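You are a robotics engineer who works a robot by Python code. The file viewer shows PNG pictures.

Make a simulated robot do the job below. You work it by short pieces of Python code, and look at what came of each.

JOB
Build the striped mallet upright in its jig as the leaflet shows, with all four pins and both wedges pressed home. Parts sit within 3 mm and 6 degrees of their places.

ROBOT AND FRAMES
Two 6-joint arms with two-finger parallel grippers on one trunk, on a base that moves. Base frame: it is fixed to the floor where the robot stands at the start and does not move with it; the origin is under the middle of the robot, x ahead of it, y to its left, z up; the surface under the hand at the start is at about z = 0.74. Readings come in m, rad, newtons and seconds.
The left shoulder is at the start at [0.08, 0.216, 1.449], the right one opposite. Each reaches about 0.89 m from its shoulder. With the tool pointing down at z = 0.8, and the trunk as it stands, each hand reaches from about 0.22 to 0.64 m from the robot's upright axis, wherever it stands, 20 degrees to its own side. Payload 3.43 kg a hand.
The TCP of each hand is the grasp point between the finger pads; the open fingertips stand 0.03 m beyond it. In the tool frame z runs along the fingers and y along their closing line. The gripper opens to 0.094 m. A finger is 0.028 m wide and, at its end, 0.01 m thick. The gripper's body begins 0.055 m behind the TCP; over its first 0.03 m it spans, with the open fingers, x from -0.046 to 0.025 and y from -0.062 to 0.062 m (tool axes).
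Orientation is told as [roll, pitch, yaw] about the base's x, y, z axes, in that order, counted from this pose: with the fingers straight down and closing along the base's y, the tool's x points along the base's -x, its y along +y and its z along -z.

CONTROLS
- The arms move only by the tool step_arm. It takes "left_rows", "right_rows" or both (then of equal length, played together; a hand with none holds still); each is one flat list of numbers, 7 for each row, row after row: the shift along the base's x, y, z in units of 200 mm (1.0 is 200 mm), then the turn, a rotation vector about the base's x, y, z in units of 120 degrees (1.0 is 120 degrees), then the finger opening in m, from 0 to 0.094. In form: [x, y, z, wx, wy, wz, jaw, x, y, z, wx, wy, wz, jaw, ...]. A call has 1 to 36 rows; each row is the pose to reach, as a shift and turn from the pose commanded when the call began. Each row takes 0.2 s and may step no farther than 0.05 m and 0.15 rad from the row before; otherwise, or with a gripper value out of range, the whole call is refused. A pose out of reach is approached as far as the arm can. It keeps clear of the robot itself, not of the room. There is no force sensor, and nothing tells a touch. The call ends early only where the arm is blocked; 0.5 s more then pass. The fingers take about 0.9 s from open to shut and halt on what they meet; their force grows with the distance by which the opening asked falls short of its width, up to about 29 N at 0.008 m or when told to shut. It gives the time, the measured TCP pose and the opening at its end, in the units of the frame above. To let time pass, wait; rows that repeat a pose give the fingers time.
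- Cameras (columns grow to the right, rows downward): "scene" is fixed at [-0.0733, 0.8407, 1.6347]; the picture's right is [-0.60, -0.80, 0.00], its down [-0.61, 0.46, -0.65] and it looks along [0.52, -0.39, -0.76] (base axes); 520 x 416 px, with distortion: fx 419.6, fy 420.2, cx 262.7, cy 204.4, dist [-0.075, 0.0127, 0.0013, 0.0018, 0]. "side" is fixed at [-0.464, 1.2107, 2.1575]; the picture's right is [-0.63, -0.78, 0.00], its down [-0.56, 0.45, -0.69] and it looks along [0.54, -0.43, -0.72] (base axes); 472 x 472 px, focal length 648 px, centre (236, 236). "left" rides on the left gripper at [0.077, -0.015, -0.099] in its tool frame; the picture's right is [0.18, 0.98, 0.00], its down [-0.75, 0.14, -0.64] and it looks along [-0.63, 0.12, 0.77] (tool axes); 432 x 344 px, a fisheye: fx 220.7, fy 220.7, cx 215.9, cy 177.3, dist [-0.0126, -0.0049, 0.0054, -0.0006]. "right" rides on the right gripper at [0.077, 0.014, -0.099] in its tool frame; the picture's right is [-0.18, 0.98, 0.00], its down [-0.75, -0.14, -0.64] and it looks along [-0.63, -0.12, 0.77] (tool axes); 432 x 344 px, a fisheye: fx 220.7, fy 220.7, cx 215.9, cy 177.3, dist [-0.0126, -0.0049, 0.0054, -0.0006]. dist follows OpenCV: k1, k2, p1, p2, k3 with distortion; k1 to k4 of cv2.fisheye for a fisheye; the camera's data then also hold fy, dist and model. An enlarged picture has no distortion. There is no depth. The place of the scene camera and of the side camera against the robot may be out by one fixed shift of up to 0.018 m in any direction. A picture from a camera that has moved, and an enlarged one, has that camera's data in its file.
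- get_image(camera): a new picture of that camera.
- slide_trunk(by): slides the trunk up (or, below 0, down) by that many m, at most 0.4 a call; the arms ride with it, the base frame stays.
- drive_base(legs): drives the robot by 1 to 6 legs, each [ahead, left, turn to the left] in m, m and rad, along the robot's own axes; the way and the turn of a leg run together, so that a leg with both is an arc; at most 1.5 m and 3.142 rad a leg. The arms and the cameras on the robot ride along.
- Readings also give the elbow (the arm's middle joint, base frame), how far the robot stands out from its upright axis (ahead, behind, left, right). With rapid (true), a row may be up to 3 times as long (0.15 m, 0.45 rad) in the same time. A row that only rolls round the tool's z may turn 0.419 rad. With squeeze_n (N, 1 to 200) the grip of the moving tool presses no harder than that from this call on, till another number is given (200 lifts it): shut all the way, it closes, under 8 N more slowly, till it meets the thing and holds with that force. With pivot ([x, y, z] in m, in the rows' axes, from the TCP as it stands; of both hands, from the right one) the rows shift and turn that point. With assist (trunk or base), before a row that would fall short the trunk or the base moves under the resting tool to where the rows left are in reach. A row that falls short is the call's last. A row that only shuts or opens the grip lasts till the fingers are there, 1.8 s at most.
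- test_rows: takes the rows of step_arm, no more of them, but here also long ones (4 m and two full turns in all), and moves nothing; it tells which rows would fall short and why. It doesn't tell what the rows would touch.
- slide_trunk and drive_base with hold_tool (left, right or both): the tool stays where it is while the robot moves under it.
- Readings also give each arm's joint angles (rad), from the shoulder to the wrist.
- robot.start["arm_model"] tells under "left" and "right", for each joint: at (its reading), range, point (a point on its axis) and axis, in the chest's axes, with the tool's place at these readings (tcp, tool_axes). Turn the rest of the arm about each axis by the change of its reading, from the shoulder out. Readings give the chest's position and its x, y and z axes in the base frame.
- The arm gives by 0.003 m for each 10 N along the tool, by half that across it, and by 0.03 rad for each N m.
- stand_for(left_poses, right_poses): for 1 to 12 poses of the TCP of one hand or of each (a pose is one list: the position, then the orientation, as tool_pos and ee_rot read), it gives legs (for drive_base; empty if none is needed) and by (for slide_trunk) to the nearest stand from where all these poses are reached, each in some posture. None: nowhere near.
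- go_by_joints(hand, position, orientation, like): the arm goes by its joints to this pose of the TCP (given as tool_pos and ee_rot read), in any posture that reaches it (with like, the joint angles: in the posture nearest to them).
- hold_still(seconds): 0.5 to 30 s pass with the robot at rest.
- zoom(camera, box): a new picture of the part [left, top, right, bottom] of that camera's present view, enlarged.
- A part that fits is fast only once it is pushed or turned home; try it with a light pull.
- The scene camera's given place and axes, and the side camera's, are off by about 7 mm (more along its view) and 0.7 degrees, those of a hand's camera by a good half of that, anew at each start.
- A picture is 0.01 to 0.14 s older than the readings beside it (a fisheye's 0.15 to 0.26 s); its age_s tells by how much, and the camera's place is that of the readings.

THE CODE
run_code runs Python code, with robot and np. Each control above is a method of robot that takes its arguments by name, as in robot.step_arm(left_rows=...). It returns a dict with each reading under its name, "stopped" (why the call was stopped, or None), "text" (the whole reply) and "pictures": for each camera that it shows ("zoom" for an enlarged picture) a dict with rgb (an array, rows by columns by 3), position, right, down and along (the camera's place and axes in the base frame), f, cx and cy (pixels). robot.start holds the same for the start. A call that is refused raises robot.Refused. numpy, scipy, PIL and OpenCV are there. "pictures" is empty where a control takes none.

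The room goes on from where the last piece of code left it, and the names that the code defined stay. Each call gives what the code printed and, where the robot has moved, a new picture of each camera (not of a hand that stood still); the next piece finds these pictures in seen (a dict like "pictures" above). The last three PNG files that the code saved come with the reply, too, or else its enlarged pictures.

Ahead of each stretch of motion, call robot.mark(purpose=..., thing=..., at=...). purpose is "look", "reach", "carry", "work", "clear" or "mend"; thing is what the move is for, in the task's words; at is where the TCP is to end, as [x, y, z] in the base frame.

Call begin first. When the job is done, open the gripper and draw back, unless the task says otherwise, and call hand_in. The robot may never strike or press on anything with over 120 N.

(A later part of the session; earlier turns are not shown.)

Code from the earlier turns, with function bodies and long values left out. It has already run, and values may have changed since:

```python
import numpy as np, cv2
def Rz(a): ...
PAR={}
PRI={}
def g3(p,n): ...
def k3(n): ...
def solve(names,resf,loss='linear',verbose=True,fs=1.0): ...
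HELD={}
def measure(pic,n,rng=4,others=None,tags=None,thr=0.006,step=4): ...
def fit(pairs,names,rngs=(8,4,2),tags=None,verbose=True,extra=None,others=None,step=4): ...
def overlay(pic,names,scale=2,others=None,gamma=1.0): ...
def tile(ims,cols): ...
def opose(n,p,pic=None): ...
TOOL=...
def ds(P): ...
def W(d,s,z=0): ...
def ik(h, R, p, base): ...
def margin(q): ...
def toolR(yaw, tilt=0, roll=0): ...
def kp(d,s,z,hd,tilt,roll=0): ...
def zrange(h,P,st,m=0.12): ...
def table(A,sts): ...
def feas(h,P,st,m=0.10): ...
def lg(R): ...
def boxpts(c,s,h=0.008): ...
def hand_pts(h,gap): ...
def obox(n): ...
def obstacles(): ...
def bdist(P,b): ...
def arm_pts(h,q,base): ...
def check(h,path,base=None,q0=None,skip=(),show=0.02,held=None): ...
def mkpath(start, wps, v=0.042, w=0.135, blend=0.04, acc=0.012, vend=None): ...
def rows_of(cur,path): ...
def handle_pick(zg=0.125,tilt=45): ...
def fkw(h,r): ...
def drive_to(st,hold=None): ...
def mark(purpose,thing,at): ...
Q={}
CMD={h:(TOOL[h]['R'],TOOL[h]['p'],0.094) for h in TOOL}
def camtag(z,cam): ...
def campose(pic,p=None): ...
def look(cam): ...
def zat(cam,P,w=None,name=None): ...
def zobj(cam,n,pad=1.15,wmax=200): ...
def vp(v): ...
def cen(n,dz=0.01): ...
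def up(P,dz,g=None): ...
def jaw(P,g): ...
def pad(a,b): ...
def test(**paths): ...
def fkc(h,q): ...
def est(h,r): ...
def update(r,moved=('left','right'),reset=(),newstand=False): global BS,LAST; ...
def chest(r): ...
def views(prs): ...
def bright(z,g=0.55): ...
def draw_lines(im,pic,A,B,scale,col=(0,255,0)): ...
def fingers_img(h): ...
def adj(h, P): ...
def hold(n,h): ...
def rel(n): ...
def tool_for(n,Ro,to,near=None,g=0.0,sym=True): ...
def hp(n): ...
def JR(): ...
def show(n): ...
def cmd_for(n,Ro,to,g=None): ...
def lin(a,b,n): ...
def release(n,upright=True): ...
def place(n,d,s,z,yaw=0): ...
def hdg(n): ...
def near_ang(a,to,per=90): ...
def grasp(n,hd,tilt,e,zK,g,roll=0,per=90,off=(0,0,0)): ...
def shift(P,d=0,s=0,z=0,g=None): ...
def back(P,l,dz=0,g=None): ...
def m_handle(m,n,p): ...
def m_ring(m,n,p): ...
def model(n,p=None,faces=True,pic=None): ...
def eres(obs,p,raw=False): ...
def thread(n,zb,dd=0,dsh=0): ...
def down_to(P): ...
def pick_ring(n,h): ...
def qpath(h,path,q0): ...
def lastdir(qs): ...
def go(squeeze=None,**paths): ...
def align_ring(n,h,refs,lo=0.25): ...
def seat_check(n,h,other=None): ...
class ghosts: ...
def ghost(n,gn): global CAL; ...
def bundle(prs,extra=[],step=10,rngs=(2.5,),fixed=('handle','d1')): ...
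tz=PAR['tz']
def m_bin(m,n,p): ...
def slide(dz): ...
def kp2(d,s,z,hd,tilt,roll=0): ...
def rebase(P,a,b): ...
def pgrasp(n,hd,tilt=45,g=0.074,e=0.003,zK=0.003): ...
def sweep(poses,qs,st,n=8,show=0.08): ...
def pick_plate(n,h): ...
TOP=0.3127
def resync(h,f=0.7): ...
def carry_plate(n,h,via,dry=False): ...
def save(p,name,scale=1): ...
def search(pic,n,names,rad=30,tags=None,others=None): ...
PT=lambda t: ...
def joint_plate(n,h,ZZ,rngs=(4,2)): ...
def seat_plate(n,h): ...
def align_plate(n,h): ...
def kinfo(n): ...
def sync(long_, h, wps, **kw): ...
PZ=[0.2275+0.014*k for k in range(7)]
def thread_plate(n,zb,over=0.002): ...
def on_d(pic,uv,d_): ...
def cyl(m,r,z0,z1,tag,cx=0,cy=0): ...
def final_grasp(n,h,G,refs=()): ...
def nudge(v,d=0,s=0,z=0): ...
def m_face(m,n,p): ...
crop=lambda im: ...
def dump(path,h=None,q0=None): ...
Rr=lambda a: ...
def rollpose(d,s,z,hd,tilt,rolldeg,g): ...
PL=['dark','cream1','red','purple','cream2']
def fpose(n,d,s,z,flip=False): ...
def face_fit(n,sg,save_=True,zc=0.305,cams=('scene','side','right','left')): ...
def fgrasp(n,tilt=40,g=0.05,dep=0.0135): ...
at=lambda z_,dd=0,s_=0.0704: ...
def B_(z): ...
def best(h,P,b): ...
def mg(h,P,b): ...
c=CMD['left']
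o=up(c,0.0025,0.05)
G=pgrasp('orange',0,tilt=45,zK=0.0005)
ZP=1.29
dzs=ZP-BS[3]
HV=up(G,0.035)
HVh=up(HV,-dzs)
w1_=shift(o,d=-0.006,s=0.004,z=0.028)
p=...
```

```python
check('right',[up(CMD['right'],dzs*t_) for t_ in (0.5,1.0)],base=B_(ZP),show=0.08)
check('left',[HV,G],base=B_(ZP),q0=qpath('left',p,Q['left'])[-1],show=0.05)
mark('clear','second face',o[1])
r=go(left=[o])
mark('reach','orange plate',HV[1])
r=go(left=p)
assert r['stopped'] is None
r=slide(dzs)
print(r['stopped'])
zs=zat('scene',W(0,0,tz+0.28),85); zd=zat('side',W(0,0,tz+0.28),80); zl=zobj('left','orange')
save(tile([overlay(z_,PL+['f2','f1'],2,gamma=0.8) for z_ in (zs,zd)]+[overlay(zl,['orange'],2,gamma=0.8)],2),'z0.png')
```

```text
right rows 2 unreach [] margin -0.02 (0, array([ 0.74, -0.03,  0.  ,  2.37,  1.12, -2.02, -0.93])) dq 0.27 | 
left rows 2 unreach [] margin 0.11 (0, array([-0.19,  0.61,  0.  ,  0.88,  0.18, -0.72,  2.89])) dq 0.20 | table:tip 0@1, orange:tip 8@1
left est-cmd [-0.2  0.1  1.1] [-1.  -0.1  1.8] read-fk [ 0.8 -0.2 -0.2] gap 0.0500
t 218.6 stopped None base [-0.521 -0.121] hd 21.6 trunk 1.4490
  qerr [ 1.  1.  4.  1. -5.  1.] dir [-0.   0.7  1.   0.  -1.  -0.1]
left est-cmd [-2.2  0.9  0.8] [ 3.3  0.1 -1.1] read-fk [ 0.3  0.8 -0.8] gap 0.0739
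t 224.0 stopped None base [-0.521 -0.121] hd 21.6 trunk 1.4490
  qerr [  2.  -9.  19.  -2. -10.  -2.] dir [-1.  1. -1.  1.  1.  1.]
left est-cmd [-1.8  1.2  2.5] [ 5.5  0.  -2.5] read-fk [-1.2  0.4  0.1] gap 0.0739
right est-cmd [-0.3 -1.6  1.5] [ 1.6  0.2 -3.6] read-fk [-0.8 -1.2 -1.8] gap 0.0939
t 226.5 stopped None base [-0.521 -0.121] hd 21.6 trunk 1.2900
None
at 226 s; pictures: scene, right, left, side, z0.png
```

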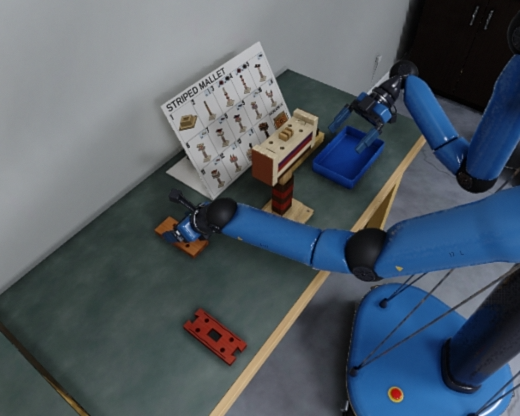

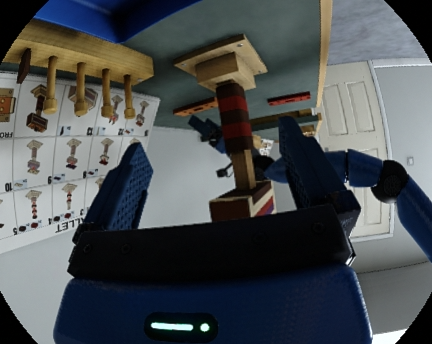

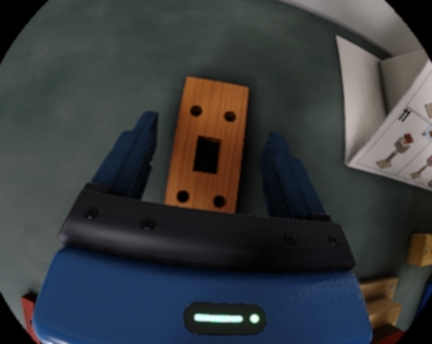

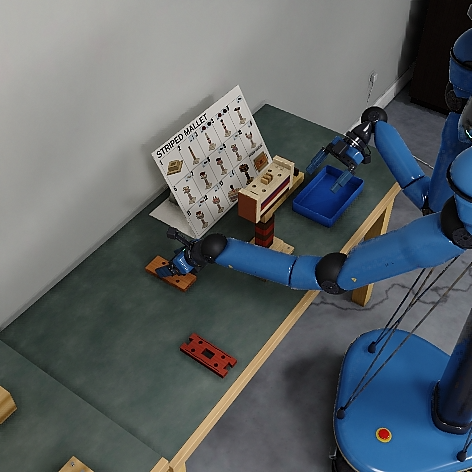

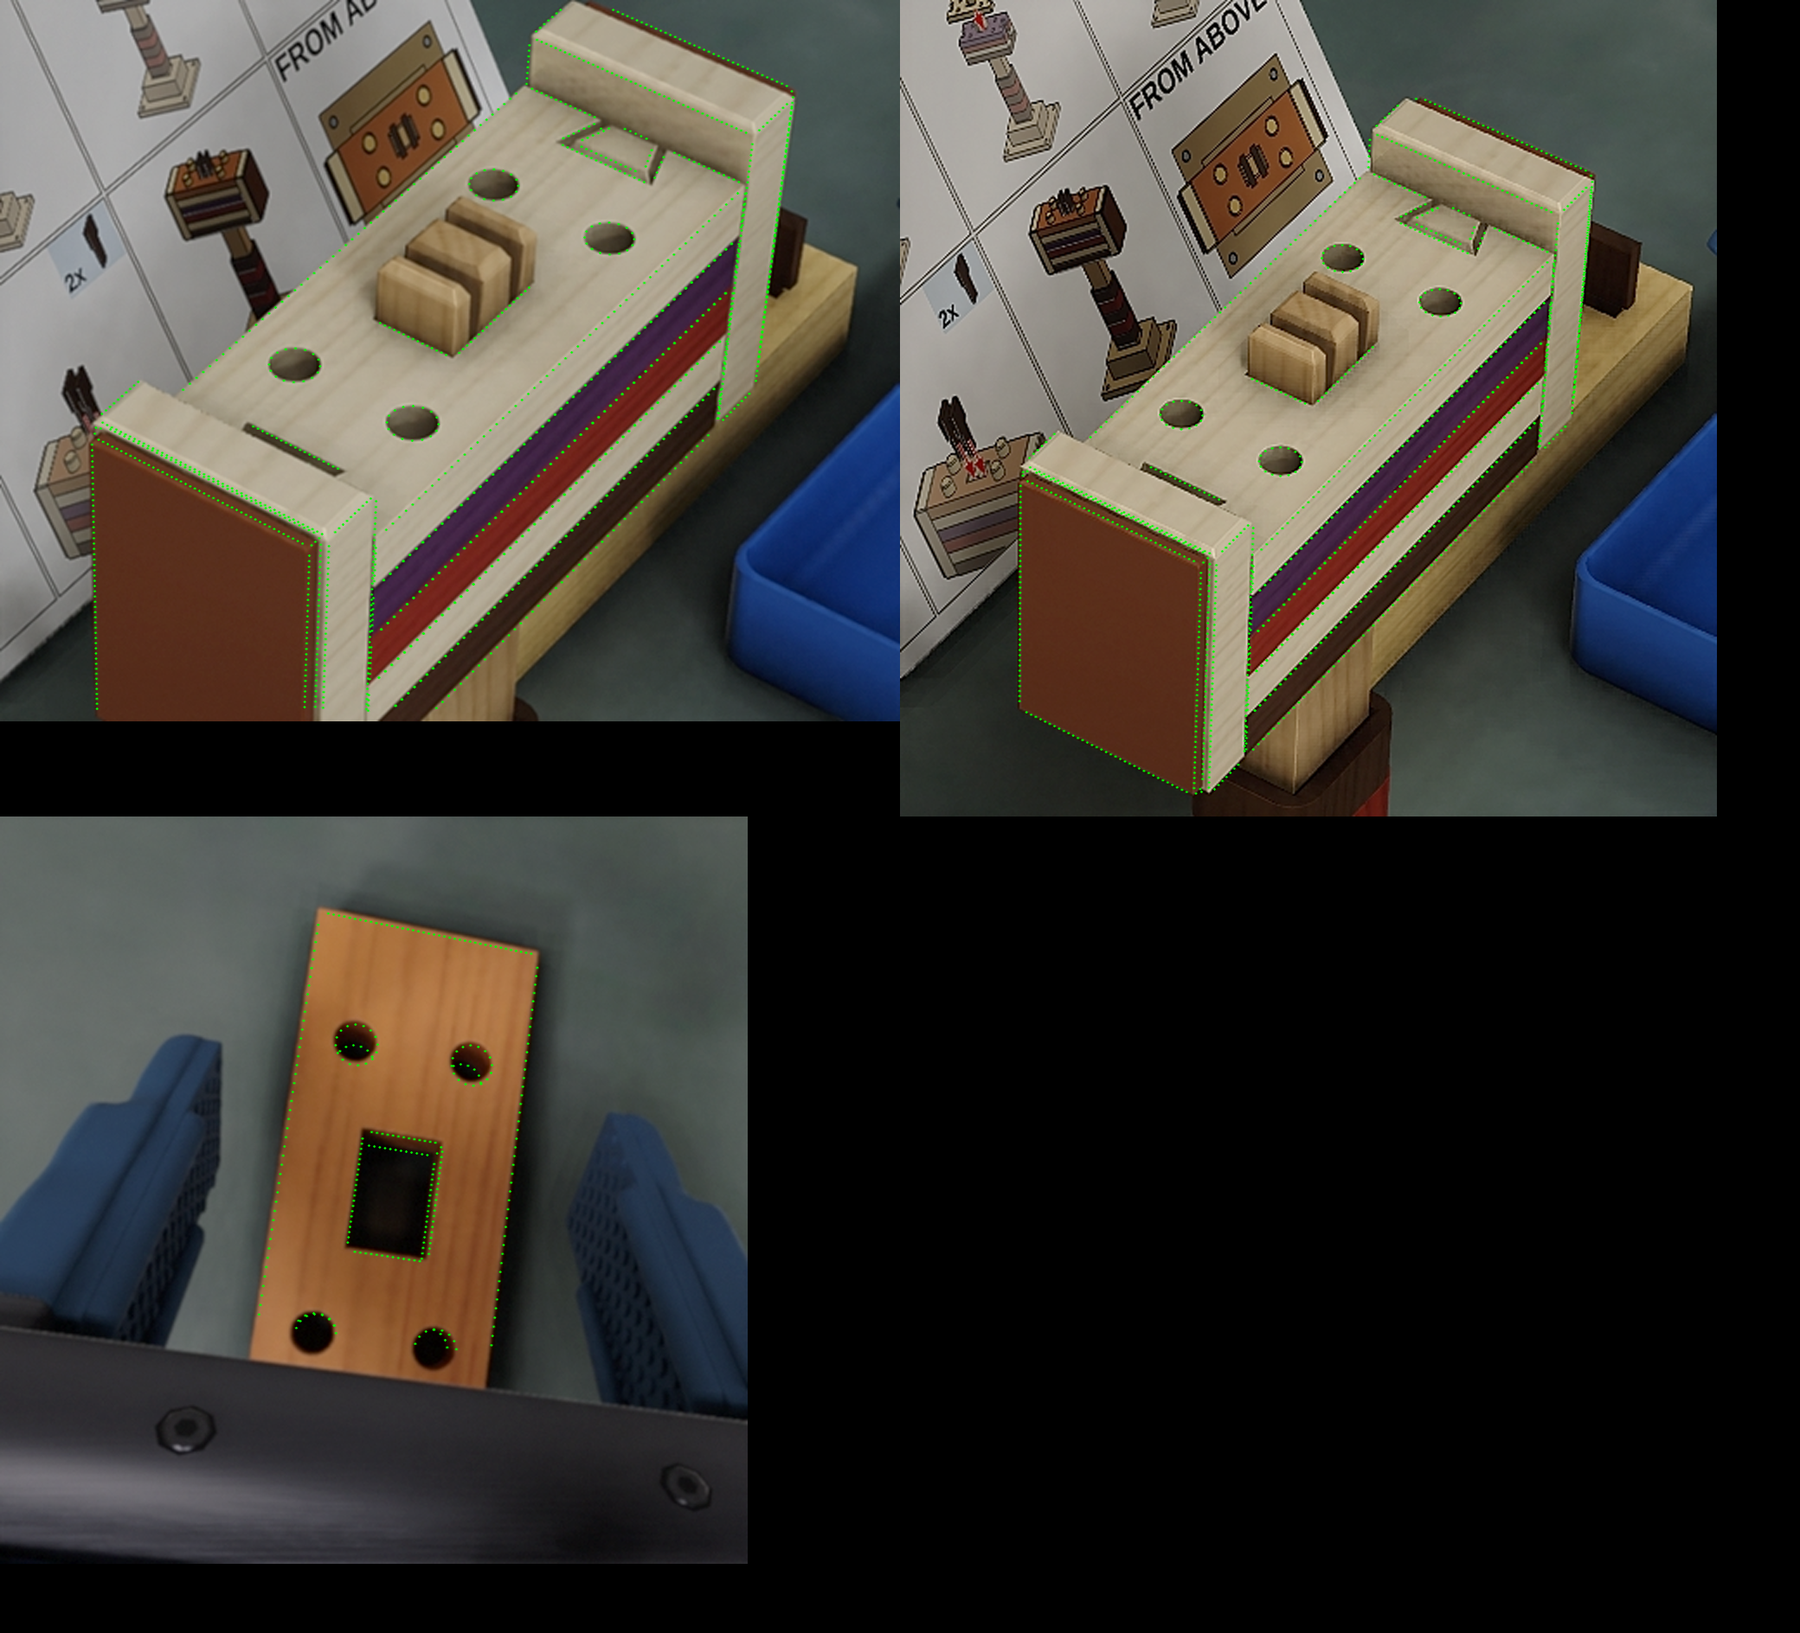

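```python
resync('left'); resync('right')
PINS=['p1','p2','p3','p4']; WED=['w1','w2']
zra=zat('right',W(0.1,-0.16,tz+0.06),80); zrb=zat('right',W(0.1,-0.25,tz+0.06),100)
KEEP={'zra':zra,'zrb':zrb}
save(tile([overlay(z_,PINS+WED+['rack'],2,gamma=0.7) for z_ in (zra,zrb)]+[np.array(__import__('PIL.Image',fromlist=['x']).fromarray(bright(z_,0.7) if not isinstance(bright(z_,0.7),dict) else bright(z_,0.7)['rgb']).resize((z_['rgb'].shape[1]*2,z_['rgb'].shape[0]*2),3)) for z_ in (zra,zrb)],2),'z0.png')
ghost('orange','oranget')
G=pgrasp('orange',0,tilt=45,zK=0.0005)
G2,pg,rf=final_grasp('orange','left',G)
print(np.round(ds(G[1]),4),np.round(ds(G2[1]),4),len(pg))
```

```text
left85.t0=-0.16(0.07) left85.t1=-0.60(0.06) left85.t2=-1.33(0.12) left85.r0=-0.08(0.95) left85.r1=0.01(0.92) left85.r2=0.38(0.57)
left/orange 275/281 med 0.27
err [-0.7 -0.3 -0.6]
left rows 4 unreach [] margin 0.12 (0, array([-0.19,  0.62,  0.  ,  0.85,  0.18, -0.7 ,  2.88])) dq 0.09 | table:tip 1@3, orange:tip 8@1
[0.1618 0.2111 0.7728] [0.1626 0.2111 0.7734] 4
at 226 s; pictures: z0.png
```

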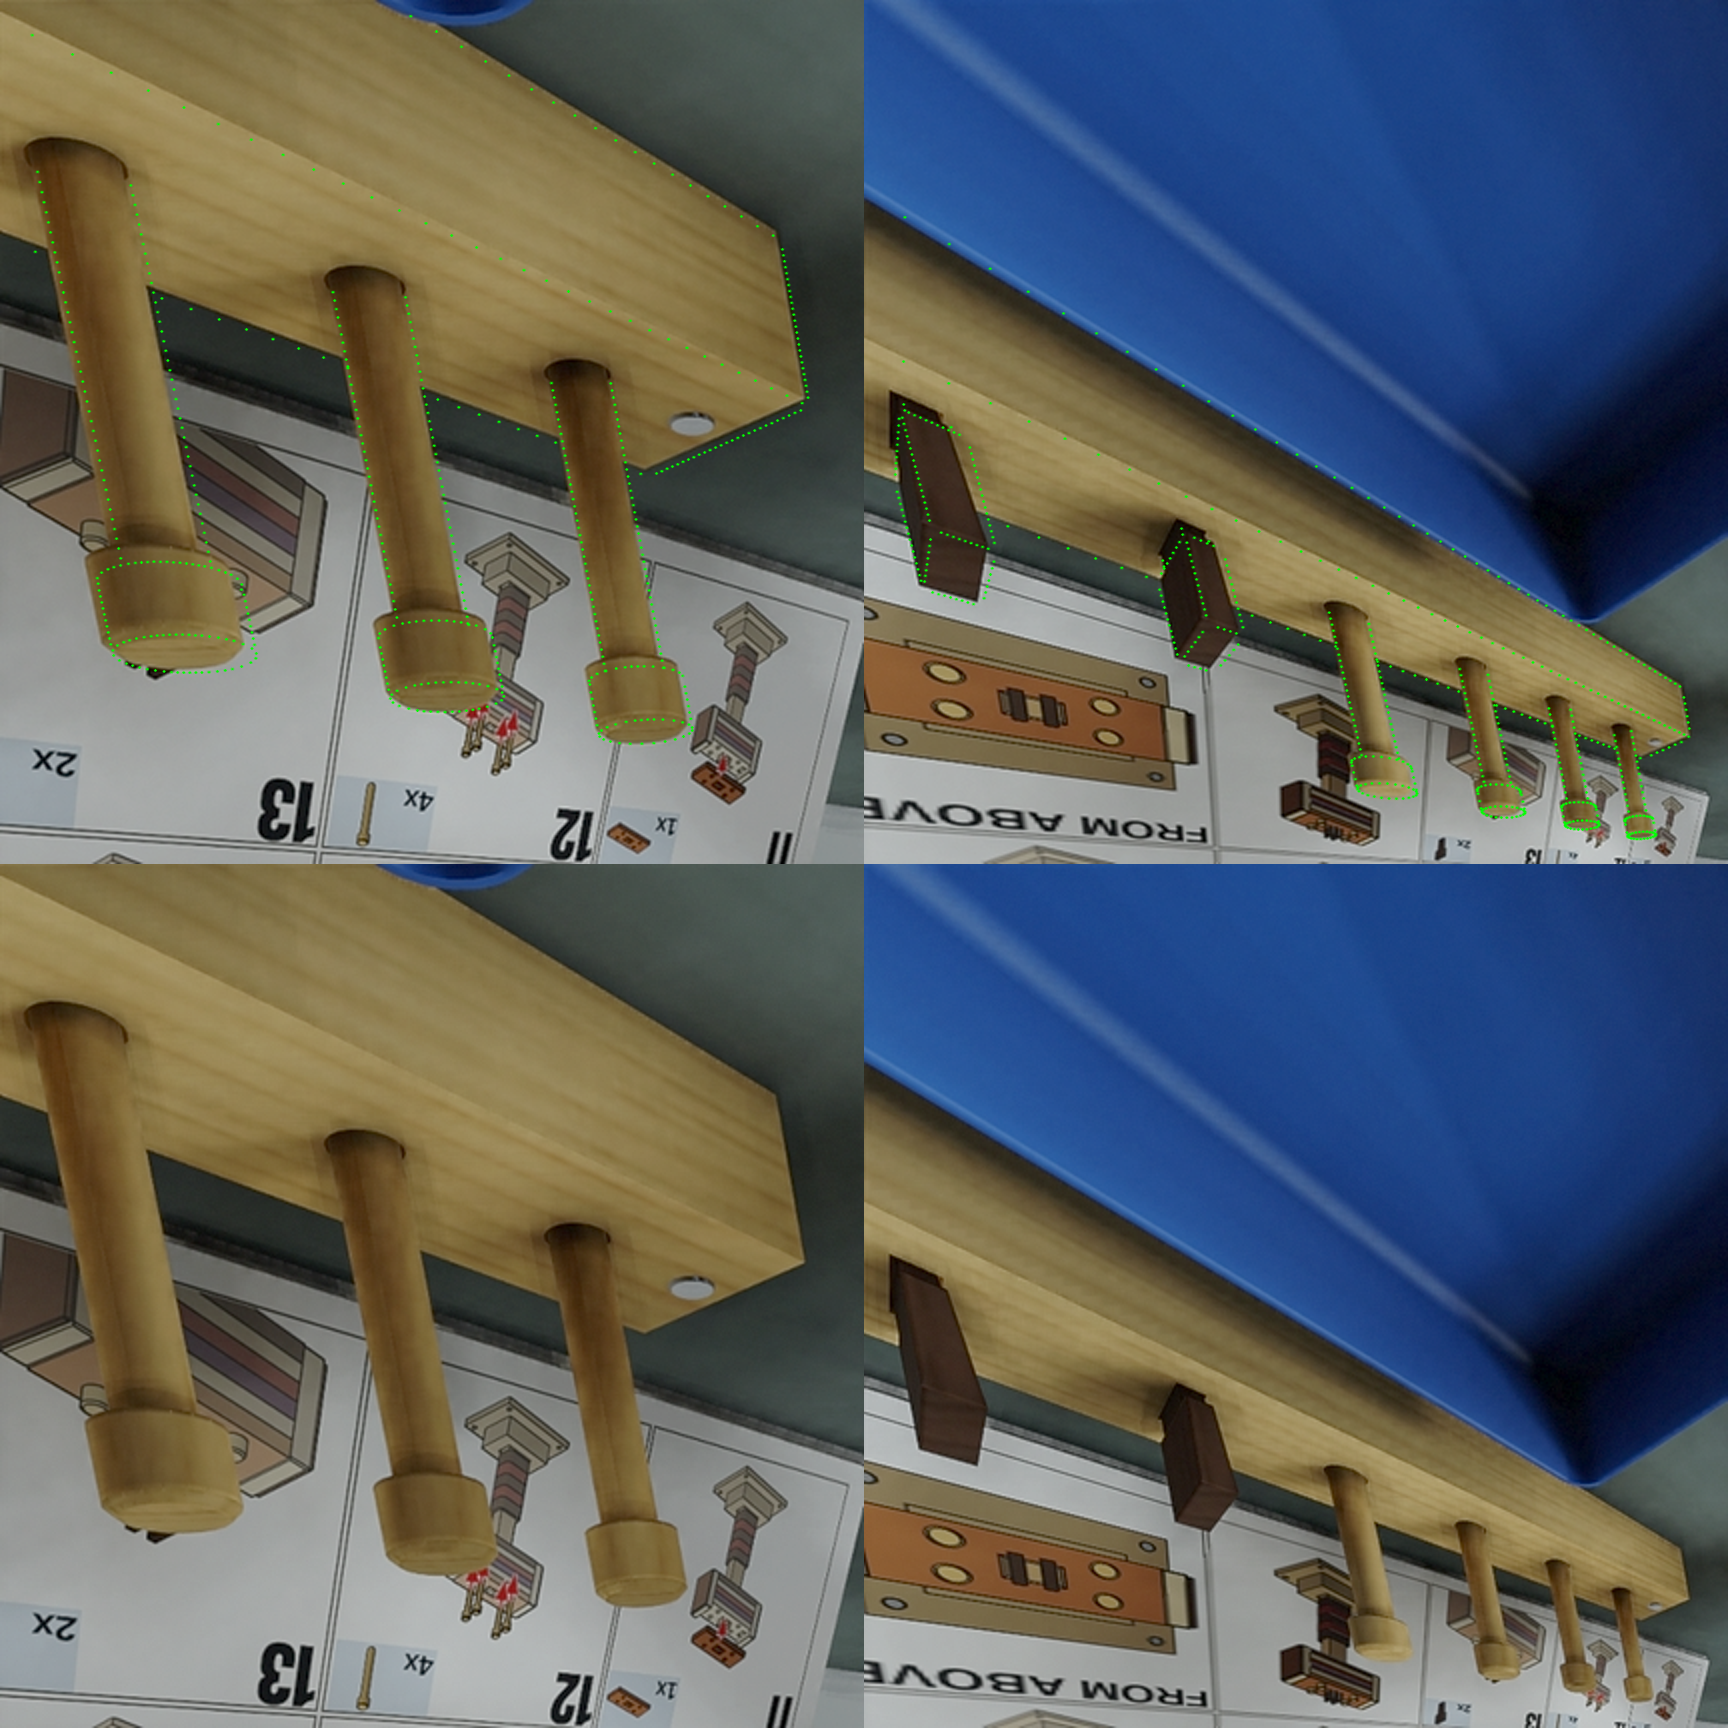

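```python
G3=up(G2,-0.001)
pg=mkpath(CMD['left'],[G3],vend=(0.008,0.007))
mark('reach','orange plate',G3[1])
r=go(left=pg+[jaw(G3,0.0)])
n='orange'
z,z2=pick_plate(n,'left'); kinfo(n)
zs=zobj('scene',n,1.1); zd=zobj('side',n,1.1)
save(tile([overlay(z,[n],2,gamma=0.7),overlay(zs,[n],2,gamma=0.7),overlay(zd,[n],2,gamma=0.7)],3),'z0.png')
```

```text
left est-cmd [-1.3 -0.  -0.5] [-1.3  4.1  3.5] read-fk [ 1.3 -0.4  0.1] gap 0.0572
t 228.8 stopped None base [-0.521 -0.121] hd 21.6 trunk 1.2900
  qerr [ 0. -6. 11. -9. -9. 11.] dir [-0.6  1.  -1.   1.   1.  -1. ]
orange.ht0=0.58(0.03) orange.ht1=-0.03(0.02) orange.ht2=-0.67(0.08) orange.hr0=-6.56(1.13) orange.hr1=-3.08(1.06) orange.hr2=1.22(0.47)
left/orange 228/228 med 0.27; left/orange 285/287 med 0.24
orange d,s,z(mm over table) [176.72 211.27  -0.67] rot about u,-v,z (deg) [ -0.43   0.15 -89.  ]
K in plate frame [-4.3  0.5  0.2]
at 229 s; pictures: scene, left, side, z0.png
```

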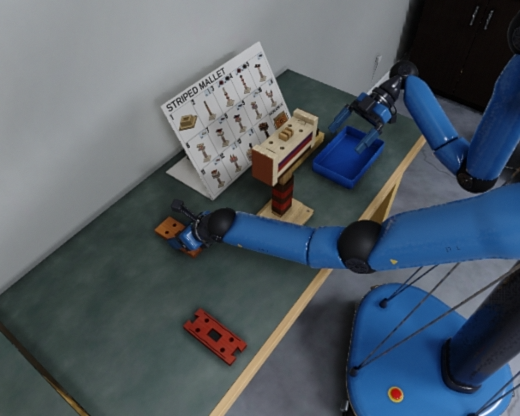

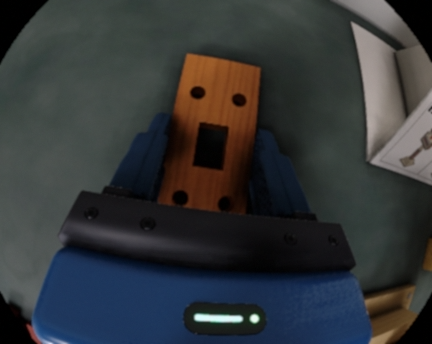

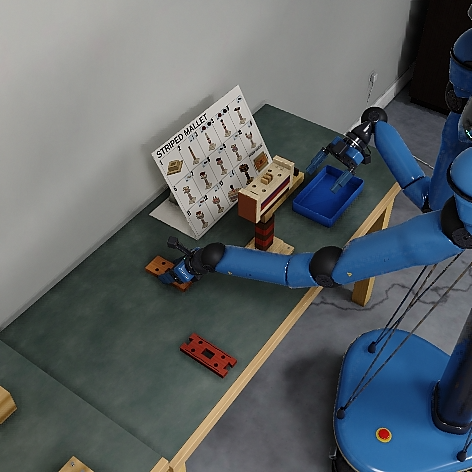

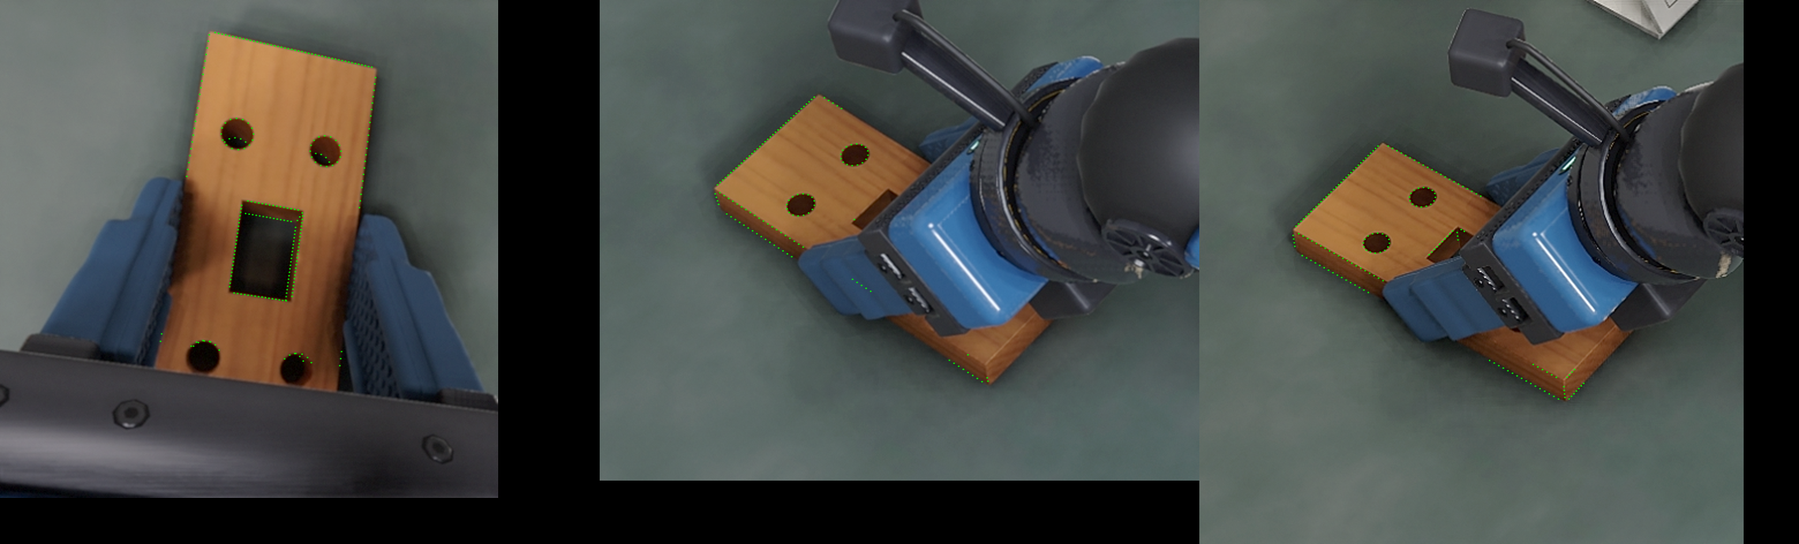

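```python
fit([(z,n),(z2,n),(zs,n),(zd,n)],hp(n)+vp(TOOL['left']['view']),rngs=(3,2),verbose=False); show(n); kinfo(n)
HOV=tool_for(n,JR(),W(0,0,tz+TOP+0.009),near=toolR(-90,45,180))
mark('carry','orange plate',HOV[1])
r=slide(1.48-BS[3]); resync('left'); resync('right'); show(n)
c=CMD['left']
def opl(d,s,z,yaw): return tool_for(n,JR()@Rz(np.radians(yaw)),W(d,s,tz+z),near=toolR(-90+yaw,45,180))
via=[opl(0.12,0.19,0.30,62),opl(0.03,0.10,0.345,18),shift(HOV,s=0.03,z=0.014)]
p=mkpath(c,via+[HOV],blend=0.05,vend=(0.004,0.005)); dump(p,'left'); check('left',p,show=0.05)
```

```text
orange d,s,z(mm over table) [176.3  211.16  -0.39] rot about u,-v,z (deg) [ -0.17   0.14 -88.97]
K in plate frame [-4.2  0.4  0.1]
left est-cmd [-1.3 -0.6 -0.7] [-1.2  4.9  3.5] read-fk [ 0.7 -0.9 -0.6] gap 0.0572
right est-cmd [-0.1  0.5 -0.4] [ 2.  -0.3 -2.3] read-fk [-0.1  1.4 -1.5] gap 0.0939
t 231.8 stopped None base [-0.521 -0.121] hd 21.6 trunk 1.4800
orange d,s,z(mm over table) [176.51 210.75 189.2 ] rot about u,-v,z (deg) [ -0.22   0.16 -89.01]
0 [0.158 0.21  0.97 ] hd -1 tilt 45 xz 0.71 0.0 [-0.19  0.63  0.    0.75  0.25 -0.63  2.79] 0.21
1 [0.15  0.208 0.986] hd -5 tilt 45 xz 0.71 0.0 [-0.17  0.59  0.    0.89  0.31 -0.74  2.69] 0.31
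2 [0.137 0.205 1.01 ] hd -12 tilt 45 xz 0.70 0.0 [-0.14  0.54  0.    1.04  0.39 -0.89  2.56] 0.44
3 [0.123 0.202 1.039] hd -19 tilt 45 xz 0.70 0.0 [-0.11  0.52  0.    1.17  0.47 -1.05  2.44] 0.56
4 [0.109 0.197 1.065] hd -26 tilt 45 xz 0.70 0.0 [-0.08  0.51  0.    1.26  0.54 -1.2   2.34] 0.66
5 [0.096 0.186 1.078] hd -33 tilt 45 xz 0.70 0.0 [-0.07  0.51  0.    1.31  0.6  -1.31  2.25] 0.69
6 [0.082 0.173 1.086] hd -41 tilt 45 xz 0.70 0.0 [-0.07  0.51  0.    1.34  0.65 -1.41  2.16] 0.6
7 [0.069 0.159 1.094] hd -48 tilt 45 xz 0.70 0.0 [-0.07  0.51  0.    1.36  0.7  -1.5   2.07] 0.5
8 [0.055 0.145 1.101] hd -56 tilt 45 xz 0.70 0.0 [-0.08  0.51  0.    1.38  0.74 -1.6   2.  ] 0.41
9 [0.042 0.131 1.109] hd -63 tilt 45 xz 0.70 0.0 [-0.08  0.52  0.    1.39  0.77 -1.69  1.93] 0.32
10 [0.028 0.116 1.115] hd -70 tilt 45 xz 0.70 0.0 [-0.1   0.53  0.    1.39  0.8  -1.77  1.86] 0.24
11 [0.017 0.092 1.114] hd -78 tilt 45 xz 0.70 0.0 [-0.14  0.53  0.    1.39  0.81 -1.83  1.8 ] 0.18
12 [0.007 0.064 1.111] hd -85 tilt 45 xz 0.70 0.0 [-0.19  0.54  0.    1.37  0.82 -1.87  1.74] 0.14
13 [0.001 0.037 1.104] hd -89 tilt 45 xz 0.70 0.0 [-0.24  0.53  0.    1.35  0.82 -1.87  1.71] 0.13
14 [0.    0.02  1.097] hd -90 tilt 45 xz 0.70 0.0 [-0.27  0.53  0.    1.34  0.81 -1.85  1.71] 0.16
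15 [0.    0.015 1.094] hd -90 tilt 45 xz 0.70 0.0 [-0.28  0.52  0.    1.34  0.81 -1.84  1.71] 0.17
left rows 16 unreach [] margin 0.13 (13, array([-0.24,  0.53,  0.  ,  1.35,  0.82, -1.87,  1.71])) dq 0.16 | handle2:held 9@15, handle2:tip 10@15, f2:held 11@15, f1:held 11@15, cream2:held 24@15, cream2:tip 24@15, f1:tip 28@12, purple:held 38@15, purple:tip 38@15
at 232 s; pictures: scene, right, left, side
```

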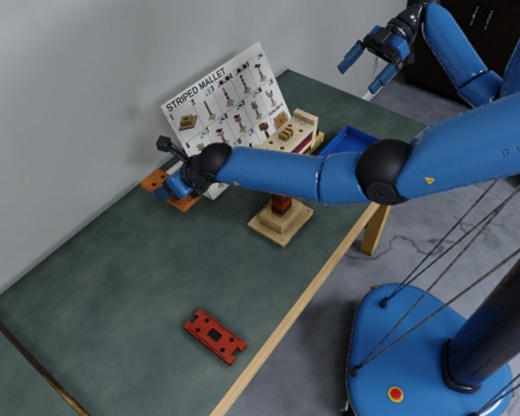

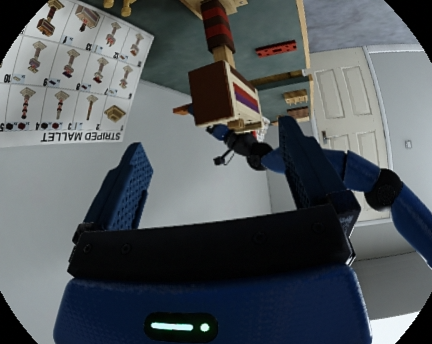

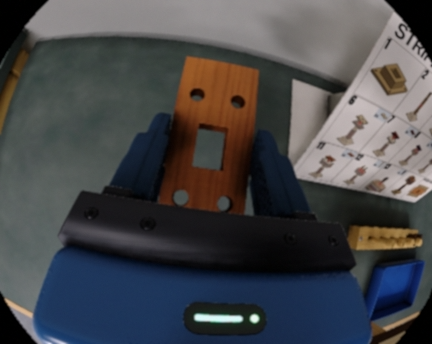

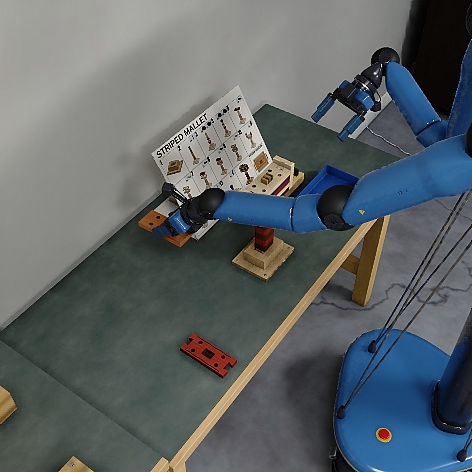

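```python
z=zobj('left',n,1.0); z2=zat('left',cen(n,0.0135),90); zs=zobj('scene',n,1.0); zd=zobj('side',n,1.0)
for i in range(3): PRI[n+'.ht%d'%i]=(PAR[n+'.ht%d'%i],0.001); PRI[n+'.hr%d'%i]=(PAR[n+'.hr%d'%i],0.03)
fit([(z,n),(z2,n)],hp(n),rngs=(12,8,4,2)); show(n); kinfo(n)
fit([(z,n),(z2,n),(zs,n),(zd,n)],hp(n)+vp(TOOL['left']['view']),rngs=(8,4,2),verbose=False); show(n); kinfo(n)
save(tile([overlay(z,[n],2,gamma=0.7),overlay(zs,[n],2,gamma=0.7),overlay(zd,[n],2,gamma=0.7)],3),'z0.png')
```

```text
orange.ht0=0.37(0.03) orange.ht1=-0.05(0.02) orange.ht2=-3.28(0.09) orange.hr0=-14.48(1.15) orange.hr1=9.81(1.29) orange.hr2=2.92(0.50)
left/orange 230/230 med 0.28; left/orange 295/295 med 0.29
orange d,s,z(mm over table) [176.34 210.7  186.46] rot about u,-v,z (deg) [ -0.17   1.1  -88.91]
K in plate frame [-4.1  0.5  2.8]
orange d,s,z(mm over table) [175.67 210.49 185.93] rot about u,-v,z (deg) [  0.49   1.05 -88.97]
K in plate frame [-4.   0.4  2.5]
at 232 s; pictures: z0.png
```

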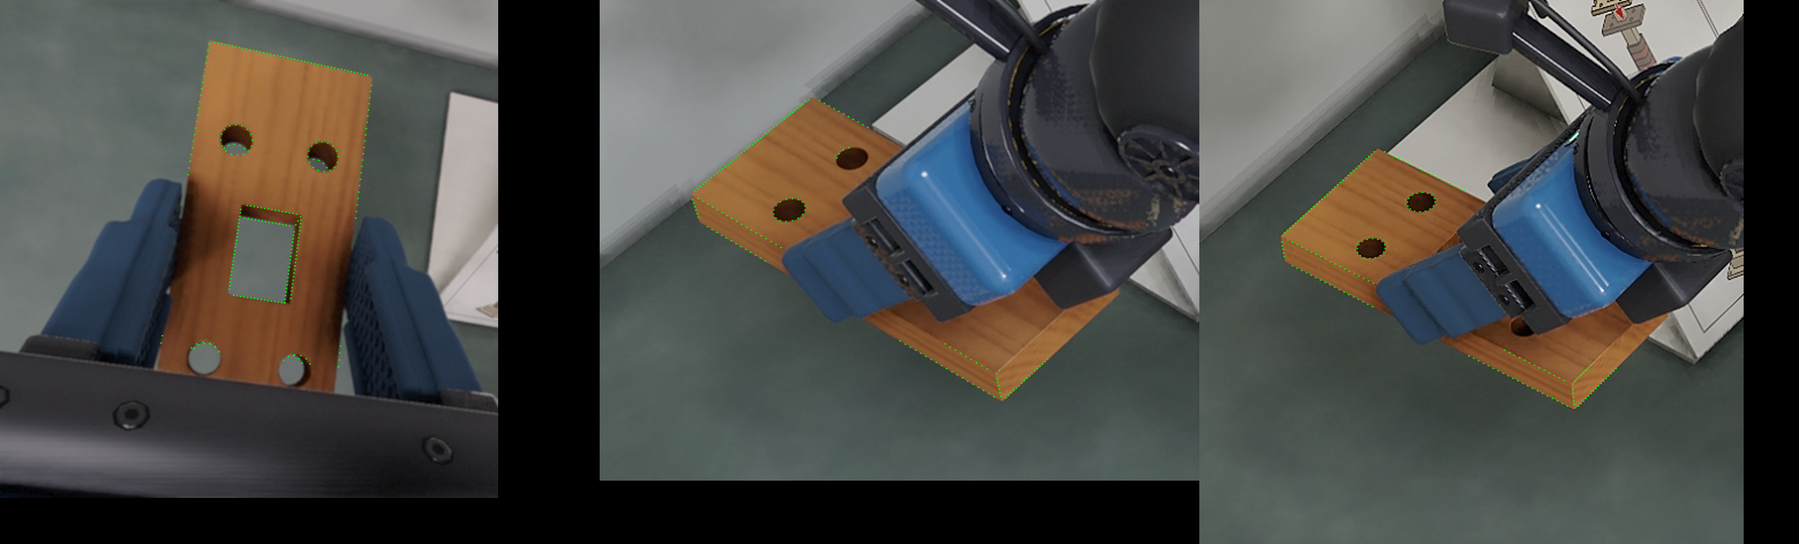

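```python
r1=robot.get_image(camera='left'); print({k_:v_ for k_,v_ in r1.items() if k_ not in('pictures','text')}); print(r1['text'][:600])
import time; time.sleep(1.0)
z2b=zat('left',cen(n,0.0135),90)
fit([(z2b,n)],hp(n),rngs=(4,2),verbose=False); kinfo(n)
fit([(z2,n)],hp(n),rngs=(4,2),verbose=False); kinfo(n)
print([k_ for k_ in r.keys()]); print(r['text'])
save(np.abs(r1['pictures']['left']['rgb'].astype(int)-seen['left']['rgb'].astype(int)).clip(0,63).astype(np.uint8)*4,'z0.png',2)
```

```text
{'stopped': None, 'taken': ''}
taken
K in plate frame [-4.1  0.5  2.6]
K in plate frame [-4.1  0.5  2.8]
['stopped', 'text', 'time', 'left_tool_pos', 'left_ee_rot', 'left_finger_gap', 'left_joint angles', 'left_elbow', 'right_tool_pos', 'right_ee_rot', 'right_finger_gap', 'right_joint angles', 'right_elbow', 'trunk travel left (down, up)', 'robot x, y, heading', 'stands out', 'chest position', 'chest axes', 'pictures']
time: 231.8
left_tool_pos: [0.5671, 0.59, 0.9613]
left_ee_rot: [0.0, 0.78, -2.844]
left_finger_gap: 0.0572
left_joint angles: [-0.195, 0.661, 0.0, 0.677, 0.209, -0.574, 2.85]
left_elbow: [0.1562, 0.4142, 1.2146]
right_tool_pos: [0.4815, 0.1025, 1.1096]
right_ee_rot: [0.002, -0.945, 1.532]
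right_finger_gap: 0.0939
right_joint angles: [0.749, -0.154, 0.0, 2.208, 1.019, -1.887, -1.196]
right_elbow: [0.1806, -0.0344, 1.112]
trunk travel left (down, up): [-0.811, 0.029]
robot x, y, heading: [0.0006, 0.0839, 0.658]
stands out: [0.8, 0.375, 0.351, 0.471]
chest position: [0.0021, 0.084, 1.4794]
chest axes: [[0.7926, 0.6097, -0.0005], [-0.6097, 0.7926, 0.0], [0.0004, 0.0003, 1.0]]
at 232 s; pictures: z0.png
```

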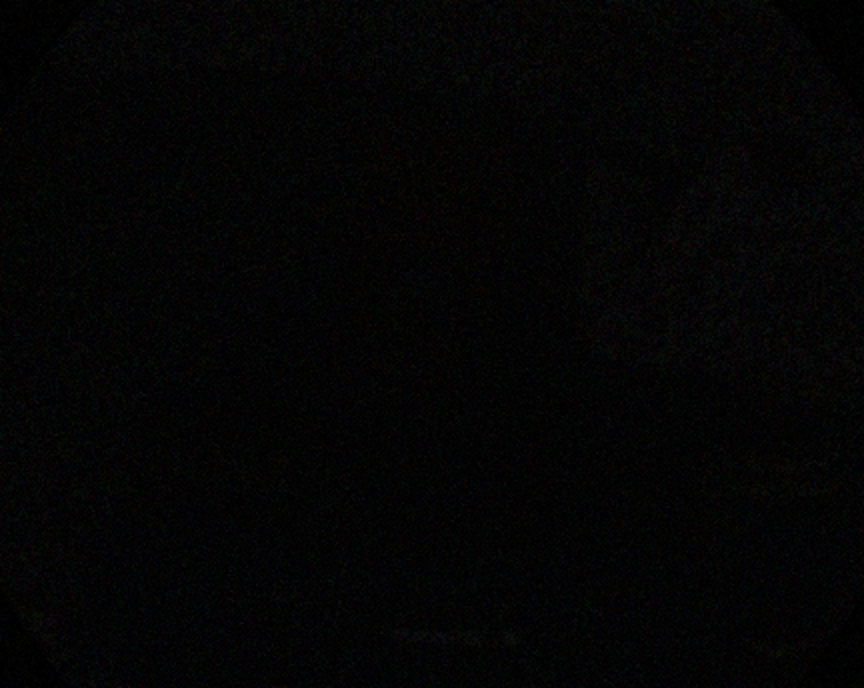

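```python
fit([(z,n),(z2,n),(zs,n),(zd,n)],hp(n)+vp(TOOL['left']['view']),rngs=(3,2),verbose=False); show(n); kinfo(n)
HOV=tool_for(n,JR(),W(0,0,tz+TOP+0.009),near=toolR(-90,45,180))
c=CMD['left']
via=[opl(0.12,0.19,0.30,62),opl(0.03,0.10,0.347,18),shift(HOV,s=0.03,z=0.016)]
p=mkpath(c,via+[HOV],blend=0.05,vend=(0.004,0.005)); check('left',p,show=0.03)
mark('carry','orange plate',HOV[1])
r=go(left=p+[p[-1]]*2); show(n)
z=zobj('left',n,1.0); z2=zat('left',W(0,0,tz+TOP+0.01),72); zr=zat('right',W(0,-0.02,tz+TOP),100); zs=zat('scene',W(0,0,tz+TOP-0.015),85); zd=zat('side',W(0,0,tz+TOP-0.015),80)
NM=PL+['f1','f2',n,'handle']
save(tile([overlay(z_,NM,2,gamma=0.7) for z_ in (z,z2,zr,zs)],2),'z0.png')
```

```text
orange d,s,z(mm over table) [175.66 210.49 185.94] rot about u,-v,z (deg) [  0.48   1.05 -88.97]
K in plate frame [-4.   0.4  2.5]
left rows 16 unreach [] margin 0.13 (13, array([-0.24,  0.53,  0.  ,  1.35,  0.84, -1.88,  1.71])) dq 0.16 | handle2:held 10@15, f2:held 11@15, f1:held 11@15, handle2:tip 12@15, cream2:held 24@15, cream2:tip 27@15
left est-cmd [-1.6 -0.   1.2] [0.5 0.6 6.5] read-fk [ 0.8  0.9 -1.8] gap 0.0572
t 235.4 stopped None base [-0.521 -0.121] hd 21.6 trunk 1.4800
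  qerr [ 1. -7. 17.  1. -4. 12.] dir [-1.  -1.  -1.  -1.   1.  -0.5]
orange d,s,z(mm over table) [ -1.47   0.43 322.9 ] rot about u,-v,z (deg) [ 0.02 -0.04  0.37]
at 235 s; pictures: scene, left, side, z0.png
```

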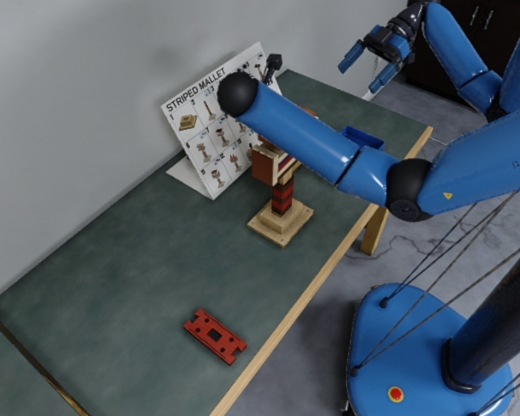

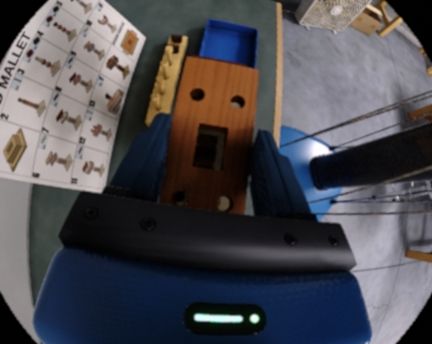

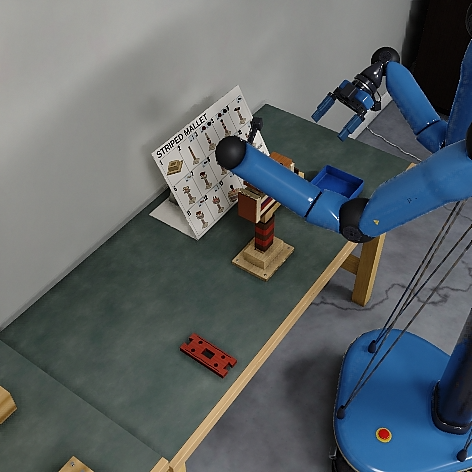

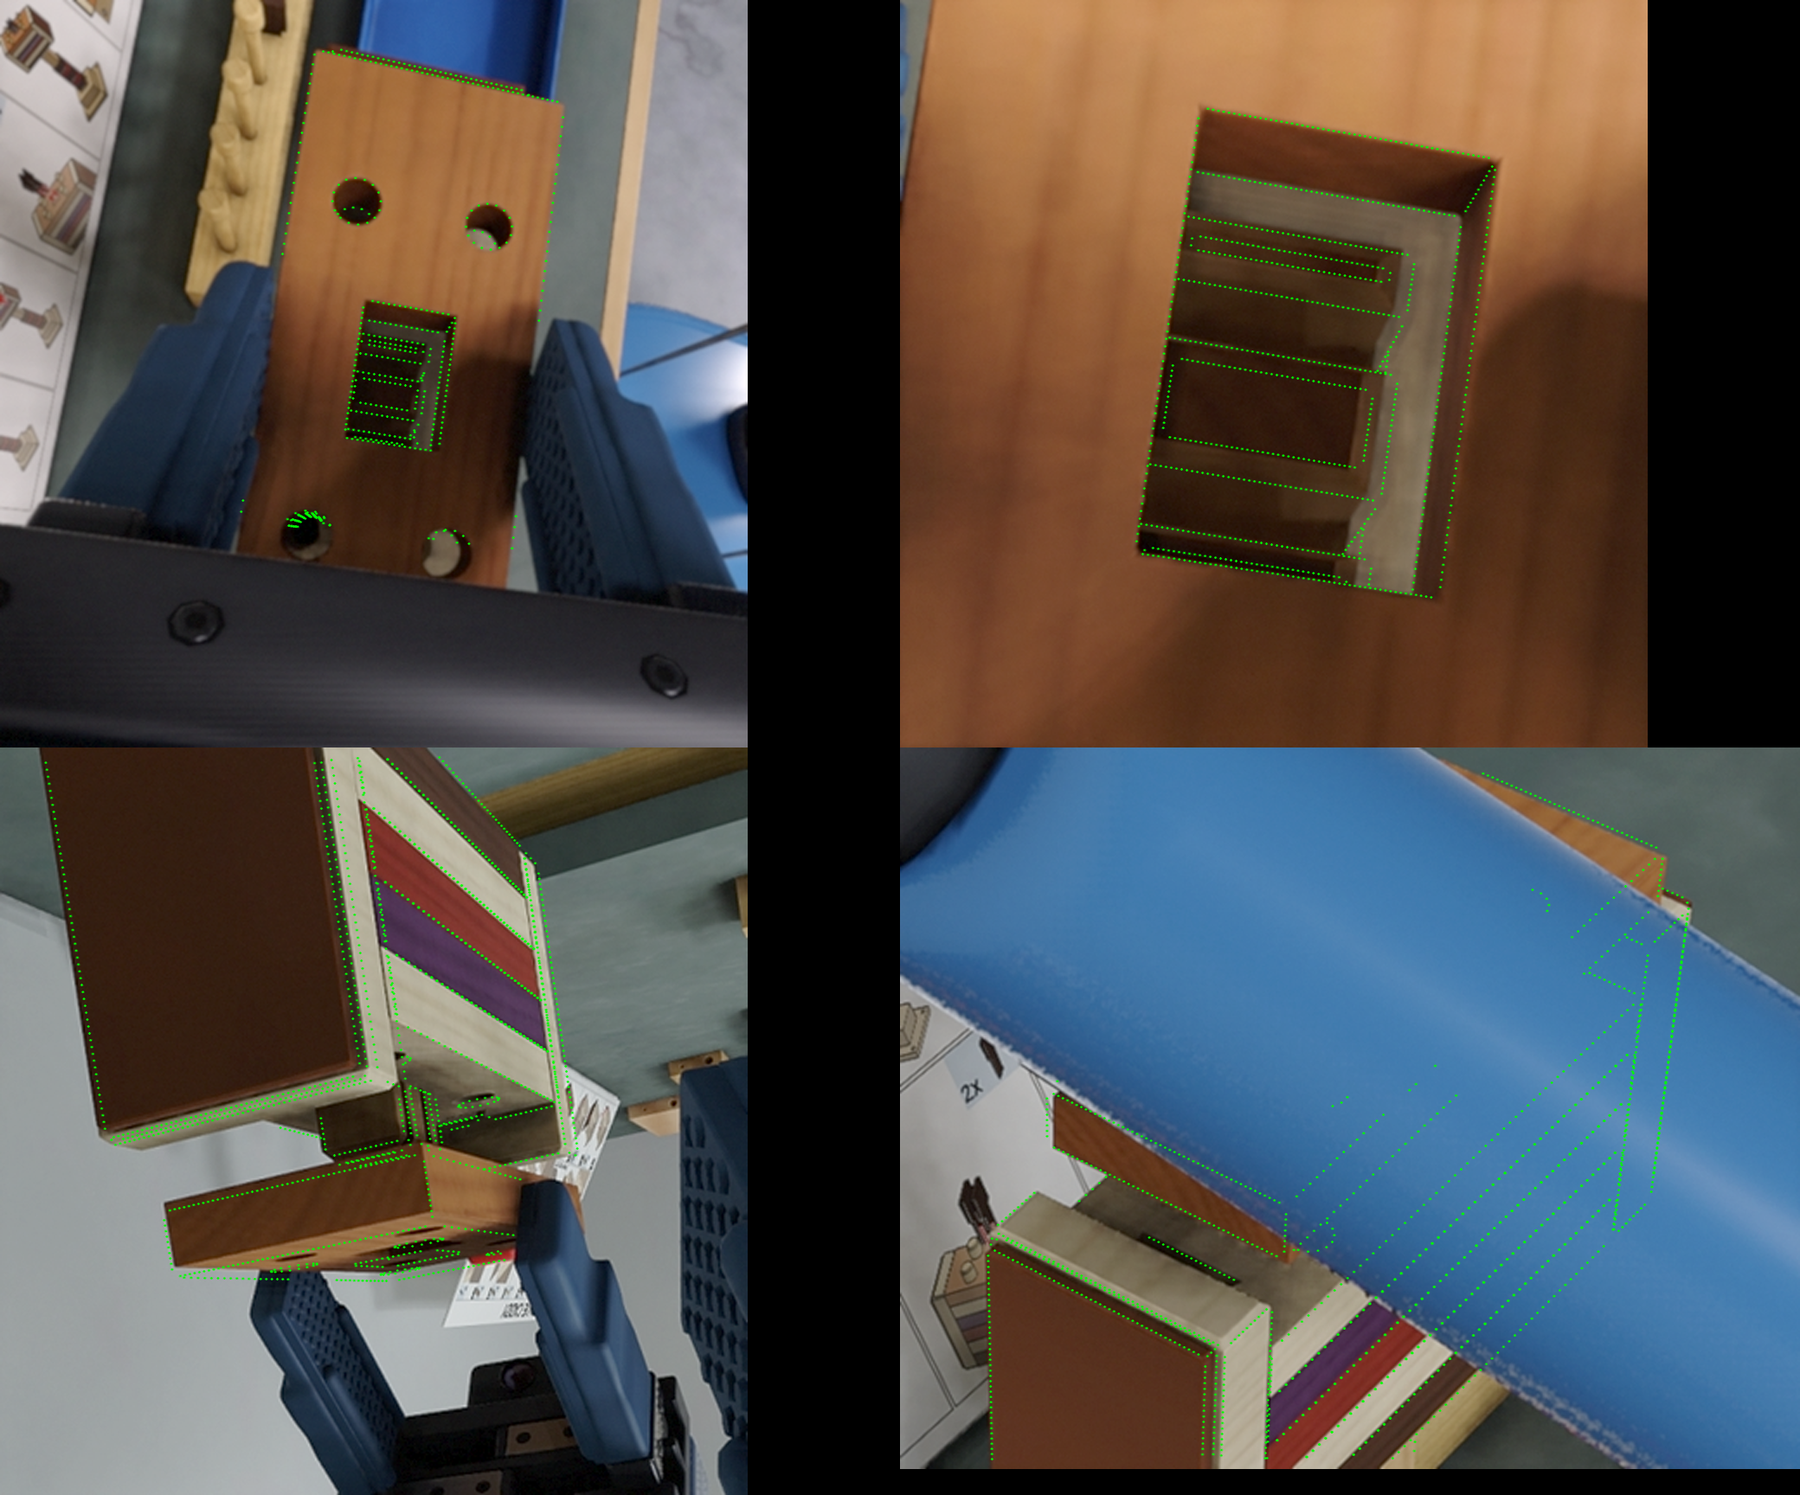

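```python
vl=TOOL['left']['view']; vr=TOOL['right']['view']
ST=PL+['f1','f2']
fit([(zr,x) for x in ST],vp(vr),rngs=(6,4,2),others=NM)
print(search(z2,'handle',k3(vl+'.t')[:2],20,PT))
for rg_ in (5,3,2):
    obs=[measure(x,n,rg_,others=NM) for x in(z,z2,zr)]+[measure(z2,'handle',2,others=NM,tags=PT,step=3),measure(z,'f2',2,others=NM)]+[measure(zr,x,2,others=NM) for x in ST]; obs=[o_ for o_ in obs if o_ is not None and len(o_['I'])>3]
    solve(hp(n)+vp(vl)+vp(vr),lambda p_:eres(obs,p_),loss='c',verbose=False); show(n)
print([round(float(np.median(np.abs(x))),2) for x in eres(obs,PAR,True)],np.round(g3(PAR,vl+'.t')*1000,1),np.round(g3(PAR,vl+'.r')*1000,1)); kinfo(n)
save(tile([overlay(z_,NM,2,gamma=0.55) for z_ in (zd,z2,zr,zs)],2),'z0.png')
```

```text
right87.t0=-1.87(0.07) right87.t1=-1.05(0.15) right87.t2=1.08(0.09) right87.r0=0.36(0.41) right87.r1=-1.02(0.49) right87.r2=-2.18(0.25)
right/dark 55/55 med 0.28; right/cream1 71/71 med 0.23; right/red 72/72 med 0.17; right/purple 67/67 med 0.20; right/cream2 111/111 med 0.44; right/f1 102/104 med 0.36; right/f2 334/334 med 0.38
(array([-7,  1]), 1.56)
orange d,s,z(mm over table) [ -2.7   -0.16 321.59] rot about u,-v,z (deg) [-0.16  0.08  0.26]
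orange d,s,z(mm over table) [ -2.71  -0.19 321.52] rot about u,-v,z (deg) [-0.21  0.07  0.26]
orange d,s,z(mm over table) [ -2.71  -0.19 321.51] rot about u,-v,z (deg) [-0.2   0.08  0.27]
[0.39, 0.4, 0.28, 0.4, 0.62, 0.23, 0.19, 0.18, 0.18, 0.56, 0.3, 0.45] [-1.  -0.9 -1.2] [ 2.1 -0.8 -1. ]
K in plate frame [-4.   0.4  2.7]
at 235 s; pictures: z0.png
```

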